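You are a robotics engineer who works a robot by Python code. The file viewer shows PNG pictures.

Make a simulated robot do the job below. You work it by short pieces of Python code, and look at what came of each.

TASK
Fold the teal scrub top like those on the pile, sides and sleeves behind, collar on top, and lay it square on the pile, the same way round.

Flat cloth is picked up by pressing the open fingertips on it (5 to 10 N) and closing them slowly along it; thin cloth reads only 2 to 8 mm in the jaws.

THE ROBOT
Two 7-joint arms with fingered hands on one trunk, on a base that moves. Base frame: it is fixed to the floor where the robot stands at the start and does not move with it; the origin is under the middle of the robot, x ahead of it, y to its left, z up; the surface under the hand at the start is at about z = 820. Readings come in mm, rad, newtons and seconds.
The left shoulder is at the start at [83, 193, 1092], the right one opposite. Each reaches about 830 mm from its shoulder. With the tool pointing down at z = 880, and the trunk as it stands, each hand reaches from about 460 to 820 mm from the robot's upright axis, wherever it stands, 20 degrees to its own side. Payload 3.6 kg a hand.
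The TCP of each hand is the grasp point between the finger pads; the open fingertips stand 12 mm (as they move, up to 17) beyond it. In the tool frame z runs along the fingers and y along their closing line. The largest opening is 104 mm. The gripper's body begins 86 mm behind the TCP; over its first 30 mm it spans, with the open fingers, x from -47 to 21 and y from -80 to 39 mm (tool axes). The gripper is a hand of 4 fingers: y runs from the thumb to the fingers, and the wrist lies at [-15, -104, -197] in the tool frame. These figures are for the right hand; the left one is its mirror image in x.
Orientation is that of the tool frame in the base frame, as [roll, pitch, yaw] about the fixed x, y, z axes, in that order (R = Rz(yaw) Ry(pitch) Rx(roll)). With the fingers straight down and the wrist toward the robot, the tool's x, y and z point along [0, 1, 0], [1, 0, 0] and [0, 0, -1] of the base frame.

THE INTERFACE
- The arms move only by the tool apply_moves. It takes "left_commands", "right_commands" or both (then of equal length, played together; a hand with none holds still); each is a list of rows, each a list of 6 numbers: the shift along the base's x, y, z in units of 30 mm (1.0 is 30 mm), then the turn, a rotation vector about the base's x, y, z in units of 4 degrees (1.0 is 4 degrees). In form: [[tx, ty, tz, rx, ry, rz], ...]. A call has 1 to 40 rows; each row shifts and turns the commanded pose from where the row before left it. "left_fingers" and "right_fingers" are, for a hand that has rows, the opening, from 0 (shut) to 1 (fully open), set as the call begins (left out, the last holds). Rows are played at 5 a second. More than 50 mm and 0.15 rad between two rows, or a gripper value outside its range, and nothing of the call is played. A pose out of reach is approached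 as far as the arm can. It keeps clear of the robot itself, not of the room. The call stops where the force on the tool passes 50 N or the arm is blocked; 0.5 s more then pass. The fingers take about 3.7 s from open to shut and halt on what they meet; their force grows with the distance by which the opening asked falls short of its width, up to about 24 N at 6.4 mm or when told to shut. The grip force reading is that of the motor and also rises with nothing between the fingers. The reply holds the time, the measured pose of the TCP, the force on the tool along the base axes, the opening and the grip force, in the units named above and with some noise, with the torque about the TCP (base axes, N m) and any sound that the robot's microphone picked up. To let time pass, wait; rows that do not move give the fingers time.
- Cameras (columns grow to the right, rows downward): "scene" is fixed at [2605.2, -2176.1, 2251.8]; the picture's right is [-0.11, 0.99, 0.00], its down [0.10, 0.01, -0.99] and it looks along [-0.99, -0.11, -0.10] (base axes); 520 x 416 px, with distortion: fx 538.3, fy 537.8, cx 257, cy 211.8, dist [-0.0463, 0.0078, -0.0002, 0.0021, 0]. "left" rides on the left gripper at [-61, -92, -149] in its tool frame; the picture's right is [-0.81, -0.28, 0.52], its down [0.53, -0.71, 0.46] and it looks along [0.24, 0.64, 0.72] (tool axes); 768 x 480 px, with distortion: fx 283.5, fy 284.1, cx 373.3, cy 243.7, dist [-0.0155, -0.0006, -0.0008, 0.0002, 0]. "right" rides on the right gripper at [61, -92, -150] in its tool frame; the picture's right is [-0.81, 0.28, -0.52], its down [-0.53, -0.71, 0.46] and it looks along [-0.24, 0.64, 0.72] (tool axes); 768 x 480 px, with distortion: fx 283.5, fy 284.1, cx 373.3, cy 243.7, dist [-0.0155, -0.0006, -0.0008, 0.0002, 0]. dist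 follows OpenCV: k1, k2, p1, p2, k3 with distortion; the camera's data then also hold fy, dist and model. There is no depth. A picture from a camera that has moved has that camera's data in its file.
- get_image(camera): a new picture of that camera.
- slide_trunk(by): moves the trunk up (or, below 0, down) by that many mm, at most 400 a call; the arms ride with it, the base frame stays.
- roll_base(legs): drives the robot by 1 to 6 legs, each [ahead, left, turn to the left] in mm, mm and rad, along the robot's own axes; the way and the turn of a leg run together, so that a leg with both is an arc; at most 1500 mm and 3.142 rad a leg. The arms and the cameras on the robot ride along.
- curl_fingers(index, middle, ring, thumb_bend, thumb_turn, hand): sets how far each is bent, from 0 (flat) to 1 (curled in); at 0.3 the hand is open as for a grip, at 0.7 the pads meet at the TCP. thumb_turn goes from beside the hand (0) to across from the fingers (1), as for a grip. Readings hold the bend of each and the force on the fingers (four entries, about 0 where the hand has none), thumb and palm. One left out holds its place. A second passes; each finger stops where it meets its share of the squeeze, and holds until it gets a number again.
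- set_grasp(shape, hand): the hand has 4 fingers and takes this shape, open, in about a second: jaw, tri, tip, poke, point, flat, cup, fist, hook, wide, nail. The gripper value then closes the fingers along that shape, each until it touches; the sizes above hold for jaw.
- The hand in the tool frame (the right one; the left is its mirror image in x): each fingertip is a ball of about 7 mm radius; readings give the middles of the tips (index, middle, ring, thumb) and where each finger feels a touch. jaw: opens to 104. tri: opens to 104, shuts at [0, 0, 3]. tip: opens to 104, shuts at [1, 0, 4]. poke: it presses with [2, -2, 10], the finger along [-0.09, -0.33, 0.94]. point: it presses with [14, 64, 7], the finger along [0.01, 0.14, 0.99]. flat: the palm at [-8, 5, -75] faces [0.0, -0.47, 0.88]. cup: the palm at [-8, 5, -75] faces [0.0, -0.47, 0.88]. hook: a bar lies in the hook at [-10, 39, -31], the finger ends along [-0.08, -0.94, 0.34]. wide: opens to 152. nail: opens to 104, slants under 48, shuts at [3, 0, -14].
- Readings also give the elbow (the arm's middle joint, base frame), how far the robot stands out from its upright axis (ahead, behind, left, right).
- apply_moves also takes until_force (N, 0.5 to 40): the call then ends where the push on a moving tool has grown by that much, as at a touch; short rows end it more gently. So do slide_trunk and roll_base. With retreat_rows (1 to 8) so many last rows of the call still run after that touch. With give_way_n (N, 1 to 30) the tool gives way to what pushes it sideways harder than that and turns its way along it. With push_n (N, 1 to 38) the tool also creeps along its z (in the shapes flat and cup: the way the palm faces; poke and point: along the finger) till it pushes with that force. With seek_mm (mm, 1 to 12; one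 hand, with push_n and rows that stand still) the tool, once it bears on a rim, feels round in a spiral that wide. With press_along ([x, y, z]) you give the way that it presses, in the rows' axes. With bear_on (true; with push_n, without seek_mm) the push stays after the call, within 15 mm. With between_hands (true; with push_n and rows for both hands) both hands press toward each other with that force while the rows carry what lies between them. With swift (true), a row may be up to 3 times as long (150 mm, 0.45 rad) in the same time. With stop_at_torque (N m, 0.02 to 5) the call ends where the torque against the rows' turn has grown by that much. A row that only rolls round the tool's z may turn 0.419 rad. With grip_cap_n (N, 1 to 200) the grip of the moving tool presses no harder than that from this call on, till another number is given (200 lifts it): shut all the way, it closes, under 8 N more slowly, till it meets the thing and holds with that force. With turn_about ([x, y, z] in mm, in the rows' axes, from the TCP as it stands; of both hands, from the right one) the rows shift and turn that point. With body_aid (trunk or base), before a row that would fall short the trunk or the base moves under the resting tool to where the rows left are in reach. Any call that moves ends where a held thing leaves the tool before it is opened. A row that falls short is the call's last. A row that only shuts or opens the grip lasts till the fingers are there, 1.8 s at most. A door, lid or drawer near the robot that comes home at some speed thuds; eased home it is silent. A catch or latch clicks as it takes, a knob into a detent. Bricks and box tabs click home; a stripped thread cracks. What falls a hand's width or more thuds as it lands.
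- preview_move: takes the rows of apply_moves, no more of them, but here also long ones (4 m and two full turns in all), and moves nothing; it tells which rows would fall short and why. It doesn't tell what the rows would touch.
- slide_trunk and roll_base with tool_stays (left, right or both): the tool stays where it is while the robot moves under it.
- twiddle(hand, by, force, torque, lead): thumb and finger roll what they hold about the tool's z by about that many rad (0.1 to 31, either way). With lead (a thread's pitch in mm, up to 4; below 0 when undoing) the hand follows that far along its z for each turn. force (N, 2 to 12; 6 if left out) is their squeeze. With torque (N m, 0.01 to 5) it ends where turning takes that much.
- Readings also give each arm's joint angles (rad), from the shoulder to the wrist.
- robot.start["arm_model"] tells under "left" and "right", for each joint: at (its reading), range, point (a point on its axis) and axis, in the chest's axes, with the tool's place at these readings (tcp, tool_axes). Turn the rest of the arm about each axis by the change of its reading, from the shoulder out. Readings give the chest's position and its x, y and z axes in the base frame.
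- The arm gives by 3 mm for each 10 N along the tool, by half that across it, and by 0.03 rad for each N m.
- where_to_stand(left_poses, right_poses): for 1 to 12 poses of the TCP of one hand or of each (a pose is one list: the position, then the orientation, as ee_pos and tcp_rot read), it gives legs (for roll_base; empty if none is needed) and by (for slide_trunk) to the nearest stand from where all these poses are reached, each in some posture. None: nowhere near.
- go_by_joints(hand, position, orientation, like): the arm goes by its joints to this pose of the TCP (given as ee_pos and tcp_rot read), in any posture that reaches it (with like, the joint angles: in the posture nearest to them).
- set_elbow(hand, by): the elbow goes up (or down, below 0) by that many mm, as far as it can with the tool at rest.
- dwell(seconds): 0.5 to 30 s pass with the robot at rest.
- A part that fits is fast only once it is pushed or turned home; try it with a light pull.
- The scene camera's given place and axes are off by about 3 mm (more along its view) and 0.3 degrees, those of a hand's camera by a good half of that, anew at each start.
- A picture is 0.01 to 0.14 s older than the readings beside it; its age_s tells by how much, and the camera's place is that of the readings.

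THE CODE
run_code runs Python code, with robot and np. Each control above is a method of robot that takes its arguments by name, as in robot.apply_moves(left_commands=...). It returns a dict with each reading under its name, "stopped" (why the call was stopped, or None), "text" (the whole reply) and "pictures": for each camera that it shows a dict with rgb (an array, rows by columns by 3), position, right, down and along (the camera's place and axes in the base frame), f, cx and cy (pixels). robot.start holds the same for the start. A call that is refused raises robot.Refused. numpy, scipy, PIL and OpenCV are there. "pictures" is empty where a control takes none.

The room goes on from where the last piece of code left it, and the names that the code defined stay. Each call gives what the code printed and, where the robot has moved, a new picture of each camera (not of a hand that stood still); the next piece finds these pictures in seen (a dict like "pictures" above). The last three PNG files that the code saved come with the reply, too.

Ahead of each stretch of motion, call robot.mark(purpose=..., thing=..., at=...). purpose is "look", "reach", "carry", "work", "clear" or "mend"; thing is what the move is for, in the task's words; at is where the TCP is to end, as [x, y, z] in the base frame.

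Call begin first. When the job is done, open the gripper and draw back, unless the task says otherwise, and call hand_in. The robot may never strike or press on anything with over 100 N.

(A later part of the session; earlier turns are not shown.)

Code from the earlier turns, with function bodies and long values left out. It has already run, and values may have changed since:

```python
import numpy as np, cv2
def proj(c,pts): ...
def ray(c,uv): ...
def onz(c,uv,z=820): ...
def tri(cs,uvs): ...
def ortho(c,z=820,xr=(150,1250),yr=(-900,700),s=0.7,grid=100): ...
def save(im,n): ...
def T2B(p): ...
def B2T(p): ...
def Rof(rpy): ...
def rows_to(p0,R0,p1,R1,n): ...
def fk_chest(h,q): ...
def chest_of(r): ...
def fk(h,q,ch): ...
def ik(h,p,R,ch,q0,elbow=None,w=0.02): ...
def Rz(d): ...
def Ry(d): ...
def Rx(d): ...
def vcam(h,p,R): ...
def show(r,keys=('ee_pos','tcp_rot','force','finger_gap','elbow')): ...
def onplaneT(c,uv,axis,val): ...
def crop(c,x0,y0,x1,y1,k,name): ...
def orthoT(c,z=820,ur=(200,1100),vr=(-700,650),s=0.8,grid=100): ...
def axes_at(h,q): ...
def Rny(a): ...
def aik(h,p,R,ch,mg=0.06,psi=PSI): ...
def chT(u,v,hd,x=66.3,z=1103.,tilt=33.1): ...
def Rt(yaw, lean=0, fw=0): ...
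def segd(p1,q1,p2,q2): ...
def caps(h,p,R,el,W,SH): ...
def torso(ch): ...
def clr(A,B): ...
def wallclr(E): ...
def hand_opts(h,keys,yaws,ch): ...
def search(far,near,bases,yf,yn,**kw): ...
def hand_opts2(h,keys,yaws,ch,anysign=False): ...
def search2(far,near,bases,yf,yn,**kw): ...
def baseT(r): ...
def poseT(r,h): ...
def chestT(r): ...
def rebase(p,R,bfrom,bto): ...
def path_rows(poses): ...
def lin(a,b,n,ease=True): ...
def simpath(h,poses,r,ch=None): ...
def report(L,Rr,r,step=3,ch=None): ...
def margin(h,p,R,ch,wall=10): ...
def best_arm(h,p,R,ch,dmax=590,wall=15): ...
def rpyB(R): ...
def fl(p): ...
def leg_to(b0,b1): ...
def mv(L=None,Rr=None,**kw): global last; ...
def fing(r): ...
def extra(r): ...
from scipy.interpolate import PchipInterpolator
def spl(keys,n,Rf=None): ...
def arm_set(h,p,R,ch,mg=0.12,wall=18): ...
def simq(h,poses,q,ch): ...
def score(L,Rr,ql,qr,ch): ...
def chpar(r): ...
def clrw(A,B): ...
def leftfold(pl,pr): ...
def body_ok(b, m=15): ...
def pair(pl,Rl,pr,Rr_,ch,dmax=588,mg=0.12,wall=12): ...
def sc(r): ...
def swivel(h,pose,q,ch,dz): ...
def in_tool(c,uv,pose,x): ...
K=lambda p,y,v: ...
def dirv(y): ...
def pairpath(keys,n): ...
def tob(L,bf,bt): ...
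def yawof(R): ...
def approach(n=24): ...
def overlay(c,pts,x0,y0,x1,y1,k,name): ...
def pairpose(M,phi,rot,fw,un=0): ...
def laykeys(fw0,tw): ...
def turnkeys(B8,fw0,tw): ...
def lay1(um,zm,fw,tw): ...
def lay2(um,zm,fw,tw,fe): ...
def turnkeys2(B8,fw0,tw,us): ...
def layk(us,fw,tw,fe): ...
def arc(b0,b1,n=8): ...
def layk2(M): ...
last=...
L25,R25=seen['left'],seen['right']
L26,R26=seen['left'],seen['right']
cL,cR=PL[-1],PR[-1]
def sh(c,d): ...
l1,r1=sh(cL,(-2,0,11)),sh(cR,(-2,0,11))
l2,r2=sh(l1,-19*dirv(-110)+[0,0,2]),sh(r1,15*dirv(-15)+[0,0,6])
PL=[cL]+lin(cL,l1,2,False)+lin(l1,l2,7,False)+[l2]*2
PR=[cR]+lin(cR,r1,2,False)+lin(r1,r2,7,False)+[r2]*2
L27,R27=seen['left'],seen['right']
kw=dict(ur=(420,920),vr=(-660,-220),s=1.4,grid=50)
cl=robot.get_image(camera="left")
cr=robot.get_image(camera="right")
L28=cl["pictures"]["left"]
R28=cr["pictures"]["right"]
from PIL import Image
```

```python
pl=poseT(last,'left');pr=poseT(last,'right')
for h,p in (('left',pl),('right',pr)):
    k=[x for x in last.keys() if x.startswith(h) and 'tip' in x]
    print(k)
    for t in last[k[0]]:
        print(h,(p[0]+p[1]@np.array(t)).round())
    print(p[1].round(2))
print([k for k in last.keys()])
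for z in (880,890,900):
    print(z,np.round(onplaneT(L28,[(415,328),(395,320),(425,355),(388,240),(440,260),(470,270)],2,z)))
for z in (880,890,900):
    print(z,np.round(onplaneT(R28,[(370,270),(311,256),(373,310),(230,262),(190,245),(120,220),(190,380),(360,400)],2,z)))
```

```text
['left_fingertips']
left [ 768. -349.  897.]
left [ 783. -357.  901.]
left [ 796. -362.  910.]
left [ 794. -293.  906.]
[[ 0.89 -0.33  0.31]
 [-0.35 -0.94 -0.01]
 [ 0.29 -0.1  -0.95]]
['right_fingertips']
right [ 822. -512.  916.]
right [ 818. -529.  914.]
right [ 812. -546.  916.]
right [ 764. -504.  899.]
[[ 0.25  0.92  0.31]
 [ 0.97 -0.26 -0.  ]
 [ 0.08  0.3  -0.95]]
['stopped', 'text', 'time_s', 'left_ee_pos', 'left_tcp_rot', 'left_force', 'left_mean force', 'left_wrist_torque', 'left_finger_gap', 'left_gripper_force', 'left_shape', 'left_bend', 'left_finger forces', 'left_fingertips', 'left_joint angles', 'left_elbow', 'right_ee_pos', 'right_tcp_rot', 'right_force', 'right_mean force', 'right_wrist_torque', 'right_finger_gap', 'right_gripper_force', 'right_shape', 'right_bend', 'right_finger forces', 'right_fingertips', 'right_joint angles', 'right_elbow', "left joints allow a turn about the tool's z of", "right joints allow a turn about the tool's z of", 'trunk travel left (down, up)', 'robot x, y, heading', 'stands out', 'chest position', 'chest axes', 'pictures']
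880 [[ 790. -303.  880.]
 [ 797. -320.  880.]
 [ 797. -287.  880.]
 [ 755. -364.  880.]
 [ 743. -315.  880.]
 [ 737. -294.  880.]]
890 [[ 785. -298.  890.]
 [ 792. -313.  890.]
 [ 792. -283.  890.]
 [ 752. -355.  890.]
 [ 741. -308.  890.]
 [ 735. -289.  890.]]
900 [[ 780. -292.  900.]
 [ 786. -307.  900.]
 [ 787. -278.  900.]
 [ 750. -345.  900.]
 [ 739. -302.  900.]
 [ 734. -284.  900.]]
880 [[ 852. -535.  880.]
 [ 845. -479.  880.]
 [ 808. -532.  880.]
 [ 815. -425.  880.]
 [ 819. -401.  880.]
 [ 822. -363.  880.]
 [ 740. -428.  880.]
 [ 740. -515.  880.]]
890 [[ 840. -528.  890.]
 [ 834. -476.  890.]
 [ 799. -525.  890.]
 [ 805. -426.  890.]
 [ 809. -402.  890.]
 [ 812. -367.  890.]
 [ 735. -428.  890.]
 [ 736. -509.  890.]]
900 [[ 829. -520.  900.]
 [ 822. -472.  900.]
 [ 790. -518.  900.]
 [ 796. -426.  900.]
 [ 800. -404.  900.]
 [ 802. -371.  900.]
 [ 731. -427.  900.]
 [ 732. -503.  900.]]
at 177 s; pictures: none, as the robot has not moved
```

```python
def pth(p0,keys,n):
    K=np.array(keys,float);f=PchipInterpolator(K[:,0],K[:,1:],axis=0)
    return [(p0[0]+x,p0[1]) for x in f(np.linspace(K[0,0],K[-1,0],n+1))]
PL=pth(pl,[(0,0,0,0),(3,1,16,-1),(7,2,40,-3),(9,-2,48,8),(13,-25,56,60)],13)
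PR=pth(pr,[(0,0,0,0),(3,0,-12,-1),(7,-1,-28,-4),(9,-5,-30,8),(13,-35,-18,60)],13)
report(PL,PR,last,3)
pv=robot.preview_move(left_commands=path_rows(PL),right_commands=path_rows(PR))
print(pv['text'][:600])
```

```text
0 L el [ 627.   20. 1147.] [ 1.5  0.2 -1.3  0.8  1.4 -0.9 -1. ] R el [ 369. -415. 1158.] [ 1.6  0.4 -1.6  0.7  1.5 -0.3  0.1] clr 81
3 L el [ 633.   39. 1142.] [ 1.5  0.2 -1.3  0.9  1.4 -0.9 -0.9] R el [ 374. -407. 1152.] [ 1.6  0.4 -1.5  0.6  1.6 -0.3 -0.1] clr 103
6 L el [ 638.   60. 1137.] [ 1.5  0.3 -1.3  1.   1.4 -0.9 -0.9] R el [ 386. -393. 1147.] [ 1.5  0.3 -1.4  0.4  1.7 -0.4 -0.4] clr 130
9 L el [ 643.   79. 1138.] [ 1.5  0.4 -1.3  1.1  1.3 -1.  -0.9] R el [ 374. -408. 1153.] [ 1.6  0.4 -1.4  0.5  1.7 -0.4 -0.3] clr 146
12 L el [ 650.   96. 1149.] [ 1.5  0.4 -1.2  1.3  1.3 -1.  -0.8] R el [ 334. -449. 1179.] [ 1.6  0.6 -1.6  0.9  1.4 -0.4  0.2] clr 148
13 L el [ 653.  101. 1155.] [ 1.5  0.5 -1.2  1.3  1.3 -1.1 -0.7] R el [ 318. -461. 1188.] [ 1.7  0.6 -1.6  1.   1.2 -0.4  0.4] clr 146
every row is in reach
left fingertips at the last pose, as now bent (base frame): [[650.0, -464.0, 957.0], [662.0, -474.0, 961.0], [674.0, -483.0, 970.0], [688.0, -416.0, 966.0]]
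right fingertips at the last pose, as now bent (base frame): [[636.0, -705.0, 976.0], [628.0, -719.0, 974.0], [618.0, -734.0, 977.0], [581.0, -682.0, 958.0]]
at 177 s; pictures: scene
```

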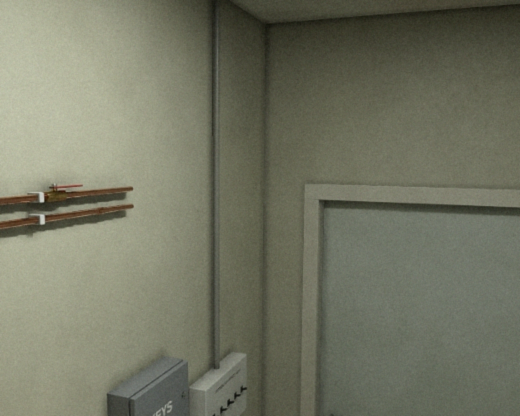

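```python
robot.mark(purpose="work",thing="shoulders of the folded teal scrub top on the pile",at=fl(T2B(PL[7][0])))
r=mv(PL,PR)
show(r)
```

```text
t 180.7 stopped None
left T [ 756.4 -267.   965.7] elbT [ 657.  103. 1168.] {'tcp_rot': [-3.034, -0.295, -0.614], 'force': [0.2, -0.1, 0.1], 'finger_gap': 46.8, 'gripper_force': 0.1, 'joint angles': [1.588, 0.468, -1.323, 1.353, 1.358, -1.002, -0.684]}
right T [ 756.2 -527.9  970.3] elbT [ 323. -463. 1207.] {'tcp_rot': [2.837, -0.075, 1.074], 'force': [0.9, 0.3, 0.5], 'finger_gap': 47.0, 'gripper_force': 0.1, 'joint angles': [1.758, 0.611, -1.747, 1.038, 1.318, -0.347, 0.424]}
[213.3, -54.9, -0.757] [780.0, 260.0, 380.0, 420.0] [234.1, -76.5, 1258.8] [-477.0, 59.0]
at 181 s; pictures: scene, right, left
```

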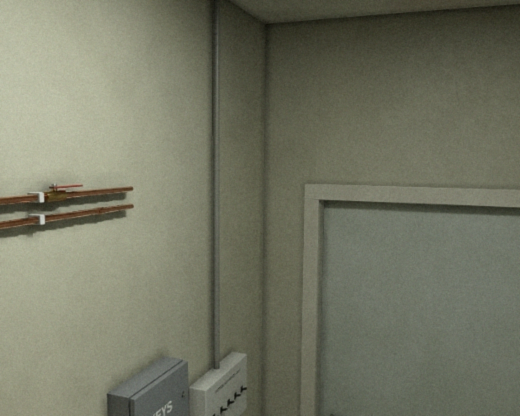

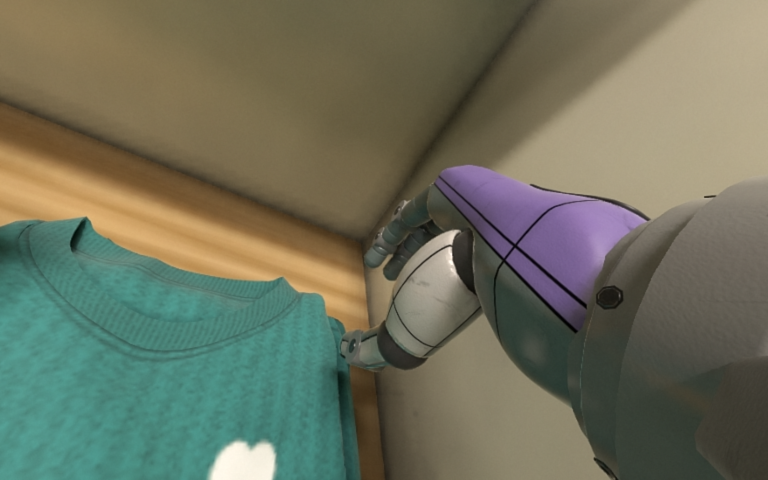

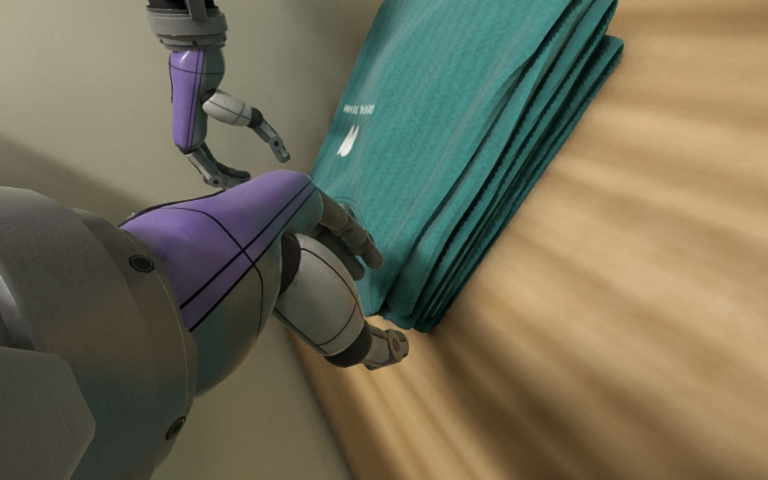

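```python
L29=seen['left'];R29=seen['right']
pl=poseT(last,'left');pr=poseT(last,'right')
for tl,tr in [(((600,-170,1060),Rt(-85,0,12)),((560,-420,1080),Rt(-15,0,5))),
              (((600,-170,1050),Rt(-80,0,8)),((570,-400,1060),Rt(-20,0,0))),
              (((600,-170,1040),Rt(-80,0,8)),((580,-400,1050),Rt(-30,0,0)))]:
    PL=[pl]+lin(pl,(np.array(tl[0],float),tl[1]),12);PR=[pr]+lin(pr,(np.array(tr[0],float),tr[1]),12)
    report(PL,PR,last,4);print()
```

```text
0 L el [ 657.  103. 1169.] [ 1.6  0.5 -1.3  1.4  1.4 -1.  -0.7] R el [ 323. -462. 1207.] [ 1.8  0.6 -1.7  1.   1.3 -0.3  0.4] clr 145
4 L el [ 660.  146. 1171.] [ 1.6  0.6 -1.3  1.7  1.2 -1.  -0.3] R el [ 266. -491. 1229.] [ 1.8  0.8 -1.7  1.5  1.  -0.6  0.7] clr 149
8 L el [ 659.  187. 1180.] [ 1.6  0.7 -1.3  2.1  1.1 -1.2  0.2] R el [ 203. -506. 1250.] [ 1.9  1.  -1.7  1.9  1.  -0.9  0.8] clr 155
12 L el [ 658.  202. 1190.] [ 1.6  0.8 -1.2  2.3  1.  -1.3  0.5] R el [ 167. -507. 1265.] [ 2.   1.1 -1.6  2.1  1.1 -1.   0.9] clr 159

0 L el [ 657.  103. 1169.] [ 1.6  0.5 -1.3  1.4  1.4 -1.  -0.7] R el [ 323. -462. 1207.] [ 1.8  0.6 -1.7  1.   1.3 -0.3  0.4] clr 145
4 L el [ 660.  146. 1170.] [ 1.6  0.6 -1.3  1.7  1.2 -1.  -0.3] R el [ 274. -488. 1228.] [ 1.8  0.8 -1.7  1.5  1.  -0.6  0.8] clr 139
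8 L el [ 658.  188. 1177.] [ 1.6  0.7 -1.3  2.1  1.1 -1.2  0.2] R el [ 228. -502. 1258.] [ 2.   0.9 -1.7  1.9  1.  -0.9  1. ] clr 131
12 L el [ 656.  205. 1185.] [ 1.6  0.8 -1.2  2.3  1.  -1.3  0.6] R el [ 207. -504. 1281.] [ 2.1  1.  -1.8  2.1  1.1 -1.1  1.1] clr 126

0 L el [ 657.  103. 1169.] [ 1.6  0.5 -1.3  1.4  1.4 -1.  -0.7] R el [ 323. -462. 1207.] [ 1.8  0.6 -1.7  1.   1.3 -0.3  0.4] clr 145
4 L el [ 659.  146. 1169.] [ 1.6  0.6 -1.3  1.7  1.2 -1.  -0.3] R el [ 278. -486. 1223.] [ 1.8  0.8 -1.7  1.5  0.9 -0.6  0.9] clr 132
8 L el [ 657.  189. 1173.] [ 1.5  0.7 -1.3  2.1  1.  -1.2  0.2] R el [ 242. -498. 1251.] [ 1.9  0.9 -1.7  1.9  0.9 -1.   1.1] clr 115
12 L el [ 655.  206. 1179.] [ 1.6  0.8 -1.2  2.3  1.  -1.3  0.6] R el [ 230. -501. 1271.] [ 2.   0.9 -1.7  2.1  1.  -1.2  1.3] clr 106
at 181 s; pictures: none, as the robot has not moved
```

```python
PL=[pl]+lin(pl,(np.array((610,-175,1050.)),Rt(-85,0,10)),11);PR=[pr]+lin(pr,(np.array((570,-410,1065.)),Rt(-17,0,2)),11)
robot.mark(purpose="clear",thing="folded teal scrub top on the pile",at=fl(T2B(PR[-1][0])))
r=mv(PL,PR,left_fingers=1.0,right_fingers=1.0)
show(r)
```

```text
t 183.3 stopped None
left T [ 609.9 -174.2 1049.9] elbT [ 658.  203. 1187.] {'tcp_rot': [3.129, -0.175, -0.155], 'force': [0.2, -0.1, 0.1], 'finger_gap': 97.0, 'gripper_force': 0.1, 'joint angles': [1.599, 0.794, -1.243, 2.271, 1.037, -1.26, 0.428]}
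right T [ 569.4 -410.  1065.4] elbT [ 191. -506. 1275.] {'tcp_rot': [3.105, -0.014, 1.027], 'force': [0.2, 0.2, -0.1], 'finger_gap': 104.0, 'gripper_force': 0.1, 'joint angles': [2.073, 1.065, -1.74, 2.089, 1.089, -1.054, 0.963]}
[213.3, -54.9, -0.757] [580.0, 260.0, 470.0, 520.0] [234.3, -76.9, 1257.6] [-477.0, 59.0]
at 184 s; pictures: scene, right, left
```

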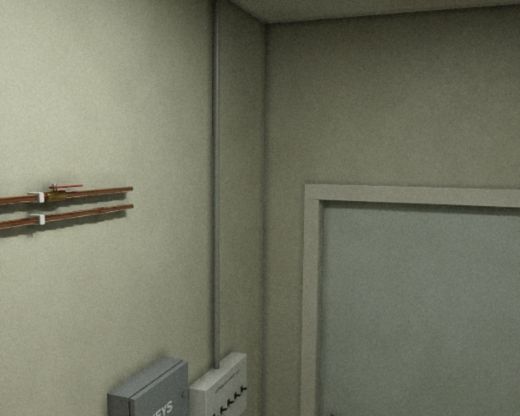

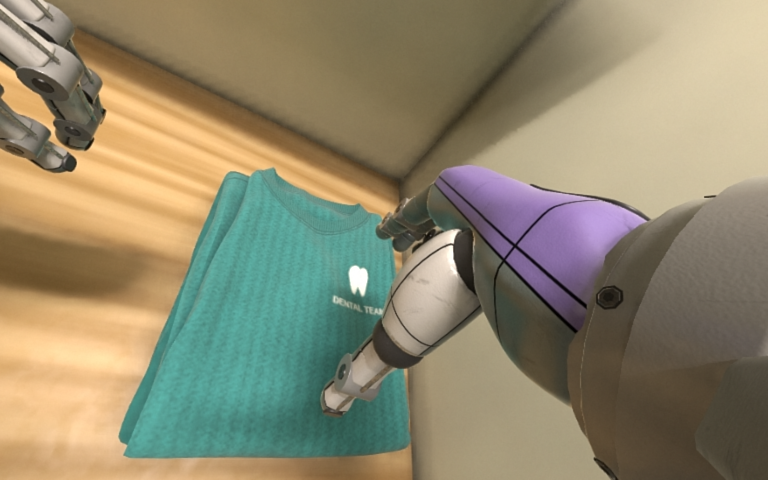

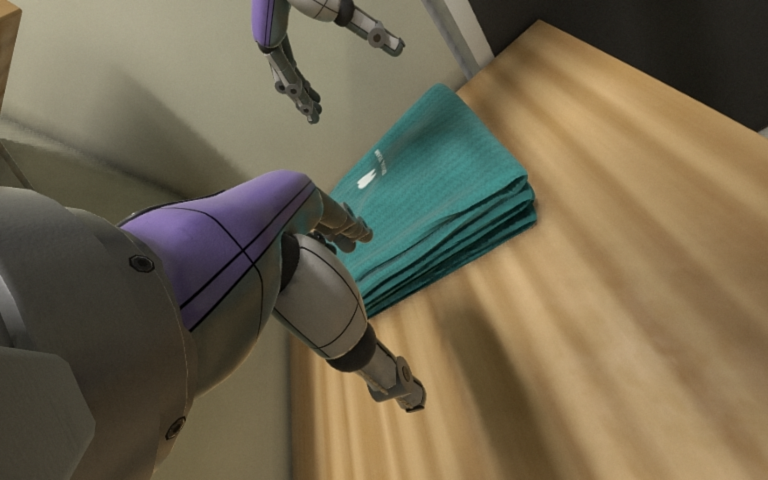

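```python
L30=seen['left'];R30=seen['right']
crop(L30,300,60,560,330,4,"L30c.png")
crop(R30,100,150,430,480,3,"R30c.png")
im=orthoT(R30,z=888,ur=(430,880),vr=(-640,-230),s=2.2,grid=50)
save(im,"R30o.png")
print(np.round(tri([L30,R30],[(528,175),(124,456)])), np.round(tri([L30,R30],[(441,83),(410,445)])))
```

```text
Traceback (most recent call last):
  File "code99", line 6, in <module>
    print(np.round(tri([L30,R30],[(528,175),(124,456)])), np.round(tri([L30,R30],[(441,83),(410,445)])))
          ~~~~~~~~^^^^^^^^^^^^^^^^^^^^^^^^^^^^^^^^^^^^^^
ValueError: setting an array element with a sequence. The requested array has an inhomogeneous shape after 1 dimensions. The detected shape was (2,) + inhomogeneous part.
at 184 s; pictures: L30c.png, R30c.png, R30o.png
```

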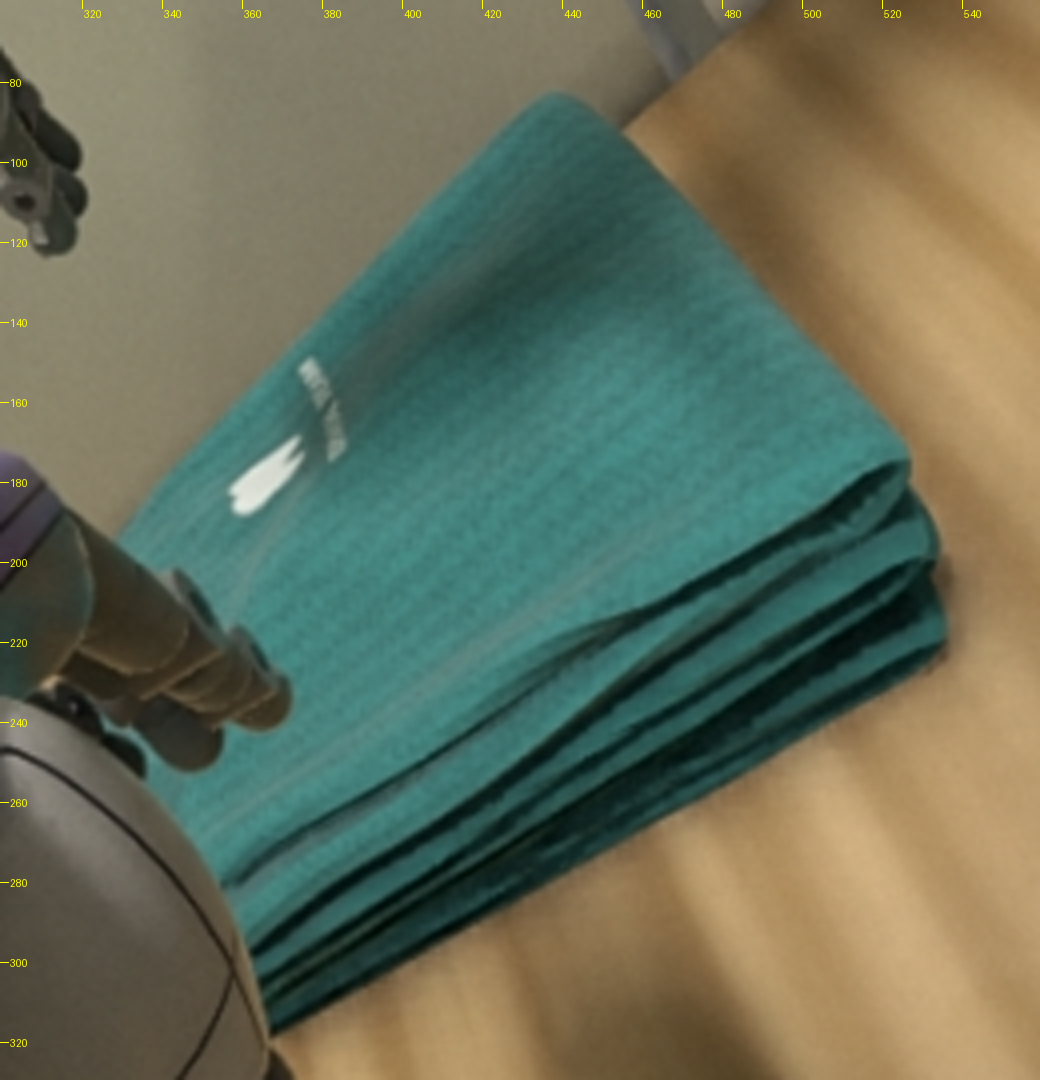

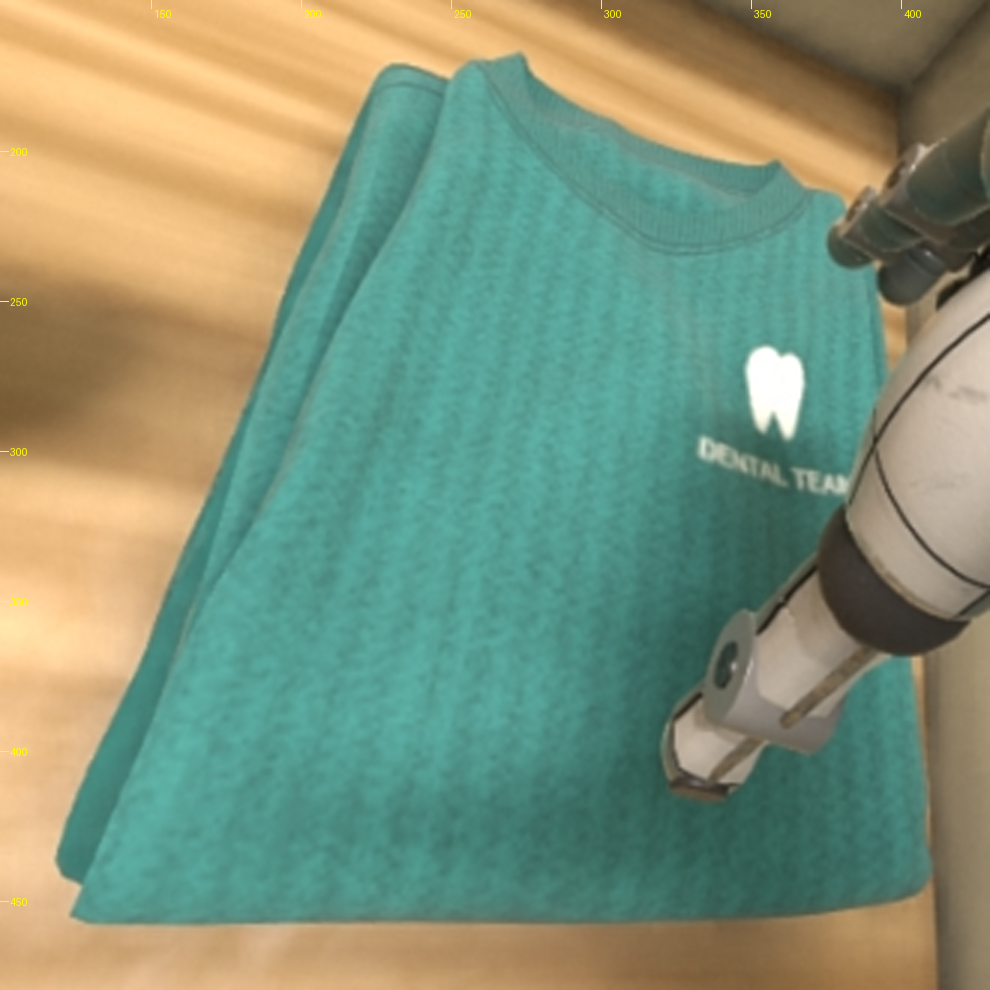

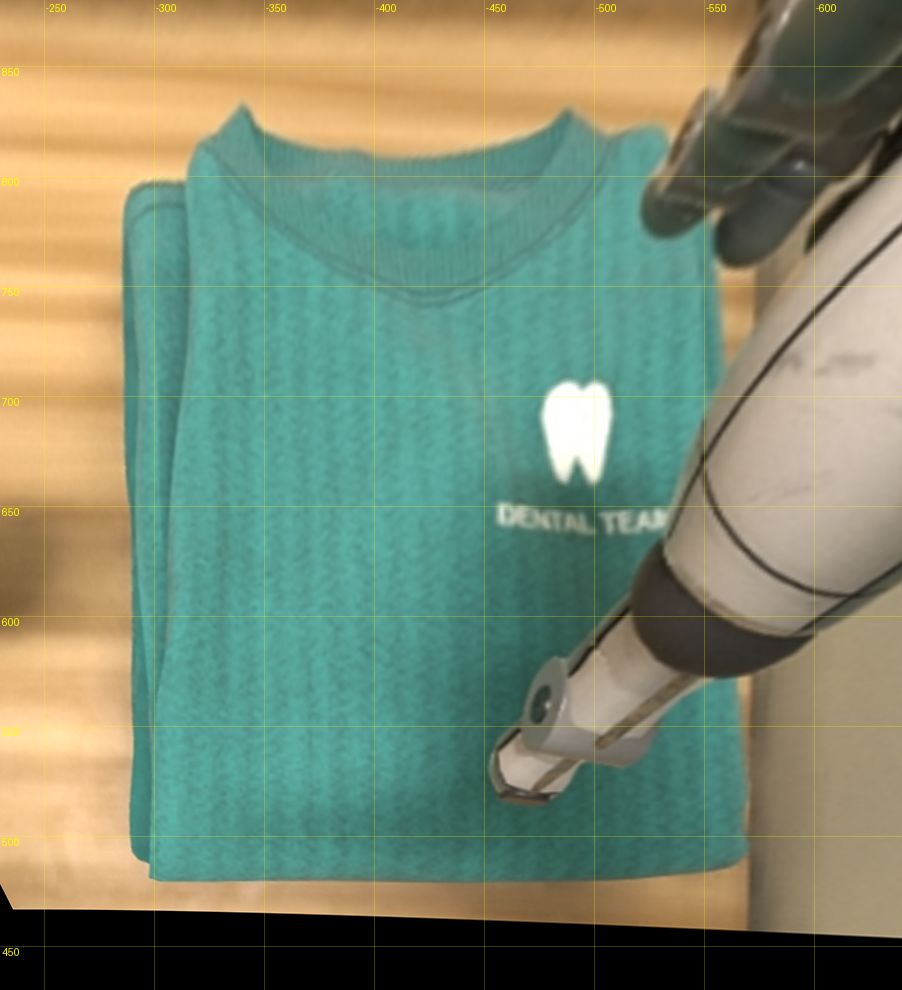

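```python
for nm,a,b in [("near-left",(526,174),(123,454)),("near-right",(438,83),(409,442)),("D of logo",(383,173),(335,299)),("tooth top",(358,184),(358,266)),("pile near-left",(533,197),(120,438))]:
    print(nm,tri([L30,R30],[a,b]))
print('pile foot',np.round(onplaneT(L30,[(535,220),(450,270),(368,318)],2,822)))
cL=robot.get_image(camera="left")["pictures"]["left"]
print(np.round(onplaneT(L30,[(438,83),(415,103),(380,138),(340,180),(460,100),(490,135),(526,174)],1,-560)))
print(np.round(onplaneT(L30,[(438,83),(460,100),(475,118),(490,135),(510,156),(526,174)],0,484)))
```

```text
near-left (array([ 396.53713722, -406.9334061 ,  903.75320531]), [0.9, 0.9])
near-right (array([ 341.97369125, -660.95957929,  900.4375426 ]), [0.0, 0.0])
D of logo (array([ 506.27617305, -587.27383933,  917.40530871]), [0.6, 0.6])
tooth top (array([ 552.70573407, -630.85118911,  912.47161393]), [1.1, 1.1])
pile near-left (array([ 406.35097608, -400.10930033,  872.52154182]), [0.6, 0.6])
pile foot [[ 501. -292.  822.]
 [ 630. -293.  822.]
 [ 796. -294.  822.]]
[[ 492. -560.  900.]
 [ 539. -560.  902.]
 [ 623. -560.  899.]
 [ 740. -560.  891.]
 [ 478. -560.  844.]
 [ 466. -560.  731.]
 [ 444. -560.  555.]]
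[[ 484. -705.  812.]
 [ 484. -485.  899.]
 [ 484. -440.  891.]
 [ 484. -394.  891.]
 [ 484. -334.  902.]
 [ 484. -300.  903.]]
at 186 s; pictures: none, as the robot has not moved
```

```python
import cv2
from scipy.ndimage import gaussian_filter, uniform_filter
ur=(470,840);vr=(-580,-280);s=1.0
def g(c,z):
    im=orthoT(c,z=z,ur=ur,vr=vr,s=s,grid=0).astype(np.float32)
    teal=(im[...,1]>im[...,0]+15)|(im.min(-1)>170)
    y=im.mean(-1);y=gaussian_filter(y,1.0)-gaussian_filter(y,5)
    return y*teal,teal
zs=np.arange(870,935,1.5)
cams={'L29':L29,'L30':L30,'R29':R29,'R30':R30}
S=[]
for z in zs:
    G={k:g(c,z) for k,c in cams.items()}
    tot=0
    for a,b in (('L29','L30'),('L30','R30'),('L29','R30'),('R29','R30')):
        A,B=G[a][0],G[b][0];m=(G[a][1]&G[b][1]).astype(np.float32)
        A=np.tanh(A/2.5)*m;B=np.tanh(B/2.5)*m
        n=gaussian_filter(A*B,11)/np.sqrt(gaussian_filter(A*A,11)*gaussian_filter(B*B,11)+1e-3)
        tot=tot+n
    S.append(tot)
S=np.array(S);Zm=zs[S.argmax(0)];C=S.max(0)
print('     ',[int(vr[1]-j) for j in range(30,290,25)])
for i in range(25,365,25):
    print(ur[1]-i,' '.join(f"{Zm[i,j]:4.0f}({C[i,j]:.1f})" for j in range(30,290,25)))
```

```text
[-310, -335, -360, -385, -410, -435, -460, -485, -510, -535, -560]
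815  888(0.5)  890(0.4)  870(0.3)  873(0.7)  888(0.9)  876(0.7)  898(0.9)  892(0.9)  891(0.8)  891(0.3)  916(0.0)
790  902(0.4)  900(0.6)  897(0.3)  874(0.8)  874(1.0)  921(0.8)  903(0.8)  891(0.8)  898(0.8)  885(0.9)  879(0.7)
765  900(1.0)  903(1.4)  903(1.2)  870(0.8)  872(0.5)  922(0.8)  904(0.7)  900(0.9)  900(0.9)  890(1.2)  890(0.6)
740  903(1.7)  904(1.4)  876(1.4)  870(0.9)  873(1.3)  904(0.8)  904(1.0)  903(1.5)  903(1.3)  908(1.3)  892(0.9)
715  903(2.0)  878(1.6)  900(1.3)  906(1.3)  908(1.0)  906(1.6)  904(2.0)  904(2.7)  904(2.6)  906(2.3)  891(1.2)
690  903(2.3)  874(1.7)  900(1.6)  885(1.6)  912(1.5)  914(1.2)  906(2.8)  906(3.1)  903(2.6)  906(2.5)  906(1.2)
665  903(2.2)  914(1.6)  900(2.3)  884(1.8)  912(1.7)  915(1.8)  906(2.3)  904(3.1)  903(1.9)  906(1.0)  890(0.7)
640  903(2.0)  914(1.8)  900(2.2)  885(1.6)  912(2.0)  916(2.2)  914(1.6)  906(2.2)  904(2.4)  904(1.6)  902(0.6)
615  874(1.6)  914(1.7)  900(1.9)  910(1.8)  912(2.2)  918(2.0)  918(1.4)  908(1.5)  906(1.7)  904(1.4)  908(0.4)
590  879(1.3)  916(1.6)  886(1.4)  910(2.1)  910(2.2)  916(1.6)  920(1.5)  908(0.6)  909(0.7)  908(0.7)  902(0.4)
565  910(1.8)  918(1.5)  908(1.8)  910(2.2)  910(2.2)  912(1.7)  918(1.2)  908(0.5)  906(1.1)  909(1.8)  909(1.4)
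540  909(2.2)  908(1.4)  909(1.9)  909(2.2)  909(2.2)  910(1.4)  912(0.8)  880(0.5)  908(1.6)  909(1.9)  910(1.7)
515  909(1.7)  910(1.2)  910(1.5)  910(1.4)  879(1.2)  882(0.8)  934(0.2)  874(0.4)  908(1.3)  909(1.4)  910(1.4)
490  884(1.2)  878(0.5)  910(0.4)  910(0.3)  878(0.2)  878(0.3)  870(0.3)  906(0.5)  908(0.7)  910(0.6)  872(0.5)
at 186 s; pictures: none, as the robot has not moved
```

```python
b=baseT(last);print(b)
pr=poseT(last,'right')
robot.mark(purpose="clear",thing="pile of scrub tops",at=fl(T2B(pr[0]-200*dirv(b[2]))))
last=robot.roll_base(legs=[[-200,0,0]])
show(last)
```

```text
[220.24559048  -1.66729504 -29.37290509]
t 188.4 stopped None
left T [ 435.8  -75.7 1049.6] elbT [ 483.  302. 1187.] {'tcp_rot': [3.129, -0.173, -0.157], 'force': [0.1, -0.3, 0.1], 'finger_gap': 97.0, 'gripper_force': 0.0, 'joint angles': [1.599, 0.794, -1.243, 2.271, 1.038, -1.258, 0.426]}
right T [ 395.1 -311.3 1064.7] elbT [  17. -407. 1275.] {'tcp_rot': [3.108, -0.014, 1.027], 'force': [0.6, 0.0, 0.3], 'finger_gap': 104.0, 'gripper_force': 0.0, 'joint angles': [2.072, 1.063, -1.74, 2.087, 1.091, -1.052, 0.962]}
[69.5, 80.9, -0.764] [580.0, 260.0, 470.0, 520.0] [89.6, 61.3, 1257.6] [-477.0, 60.0]
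at 189 s; pictures: scene, right, left
```

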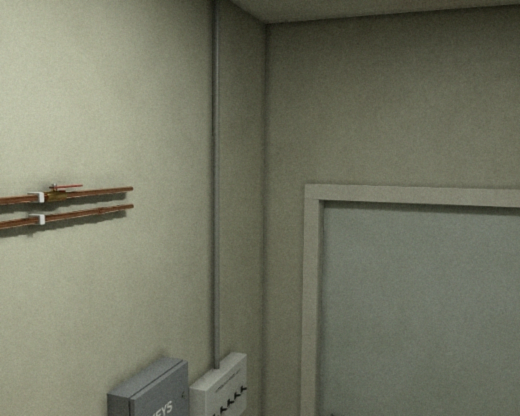

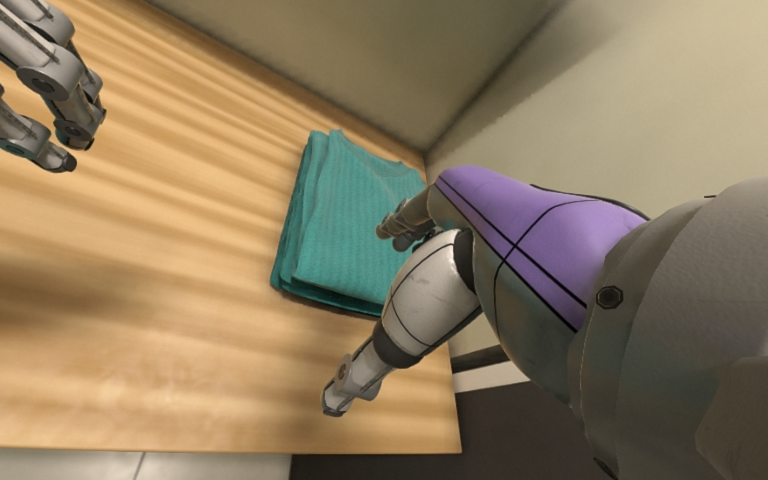

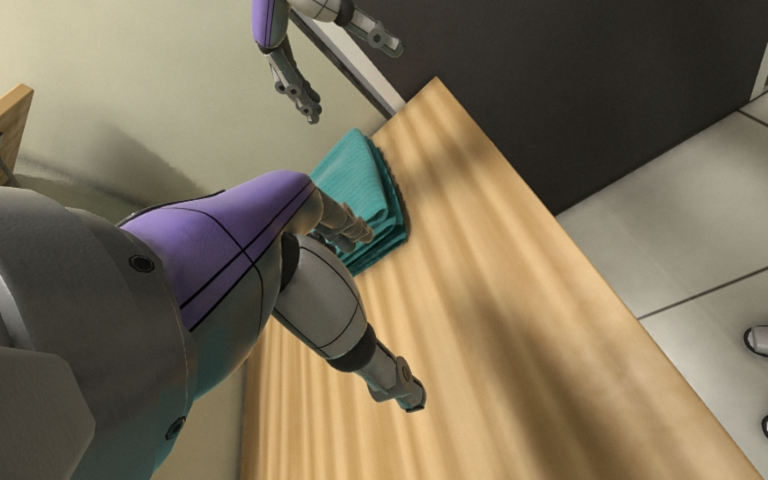

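```python
L31=seen['left'];R31=seen['right']
crop(R31,250,110,450,330,5,"R31c.png")
crop(L31,290,110,430,290,5,"L31c.png")
```

```text
at 189 s; pictures: R31c.png, L31c.png
```

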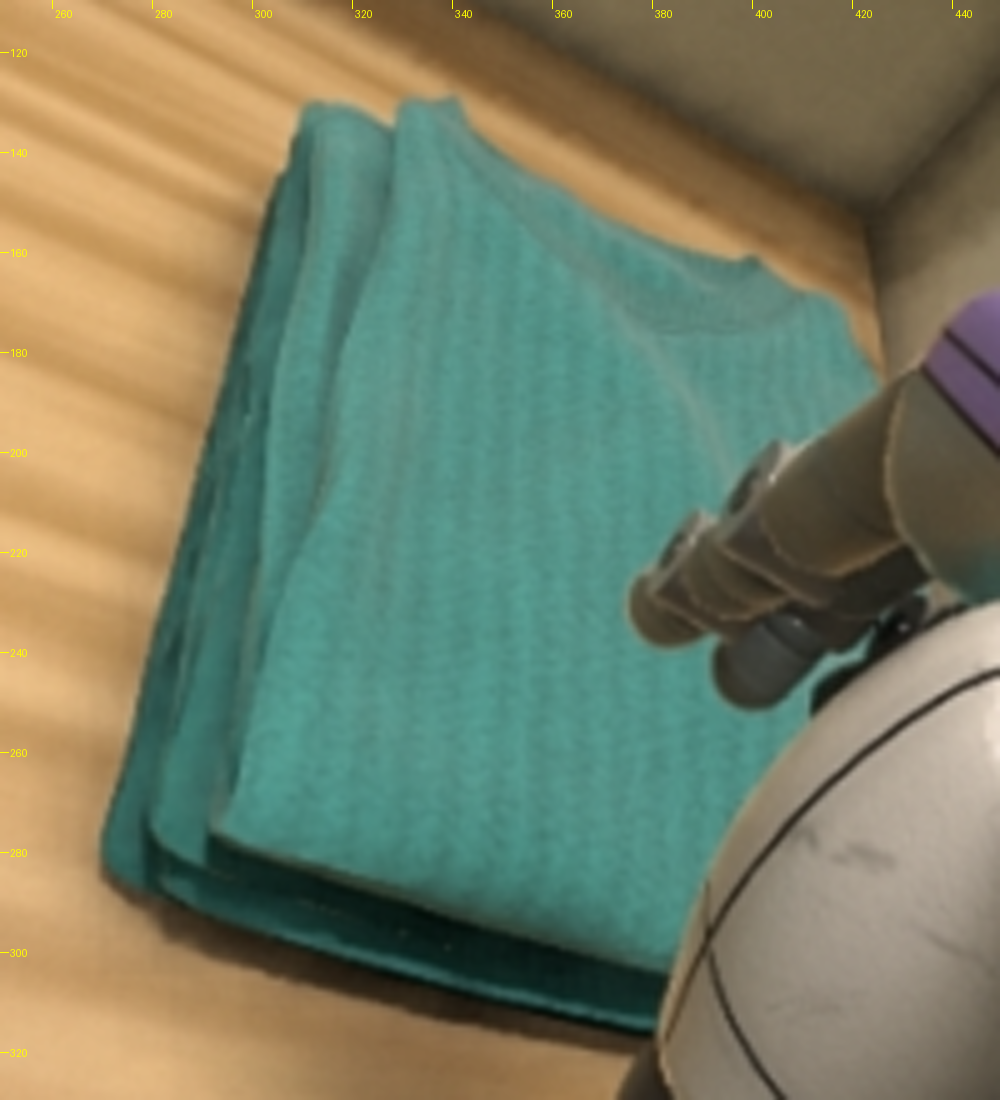

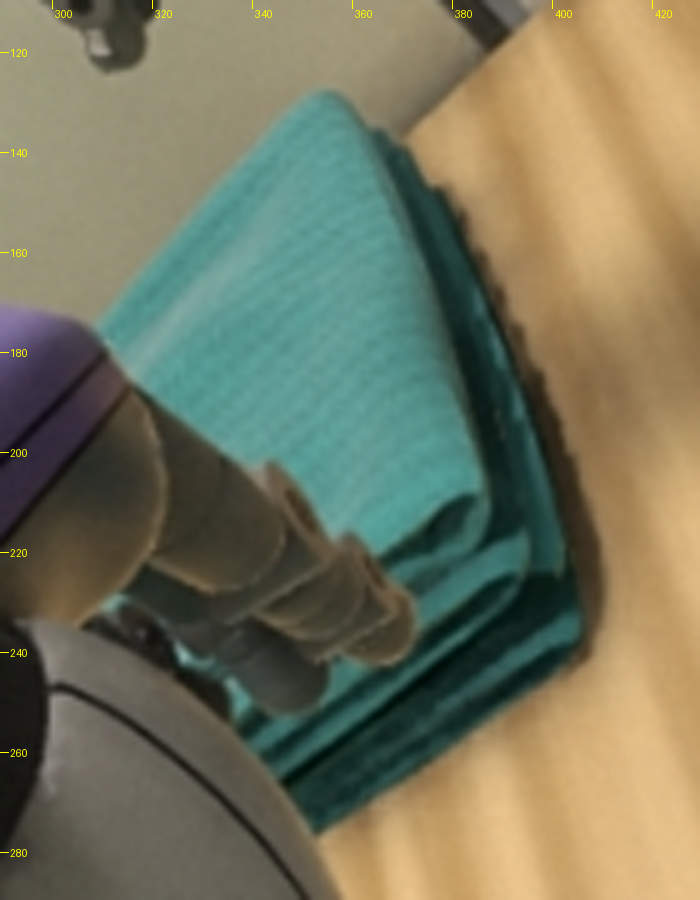

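Request:
hand_in()

```text
Handed in.
```

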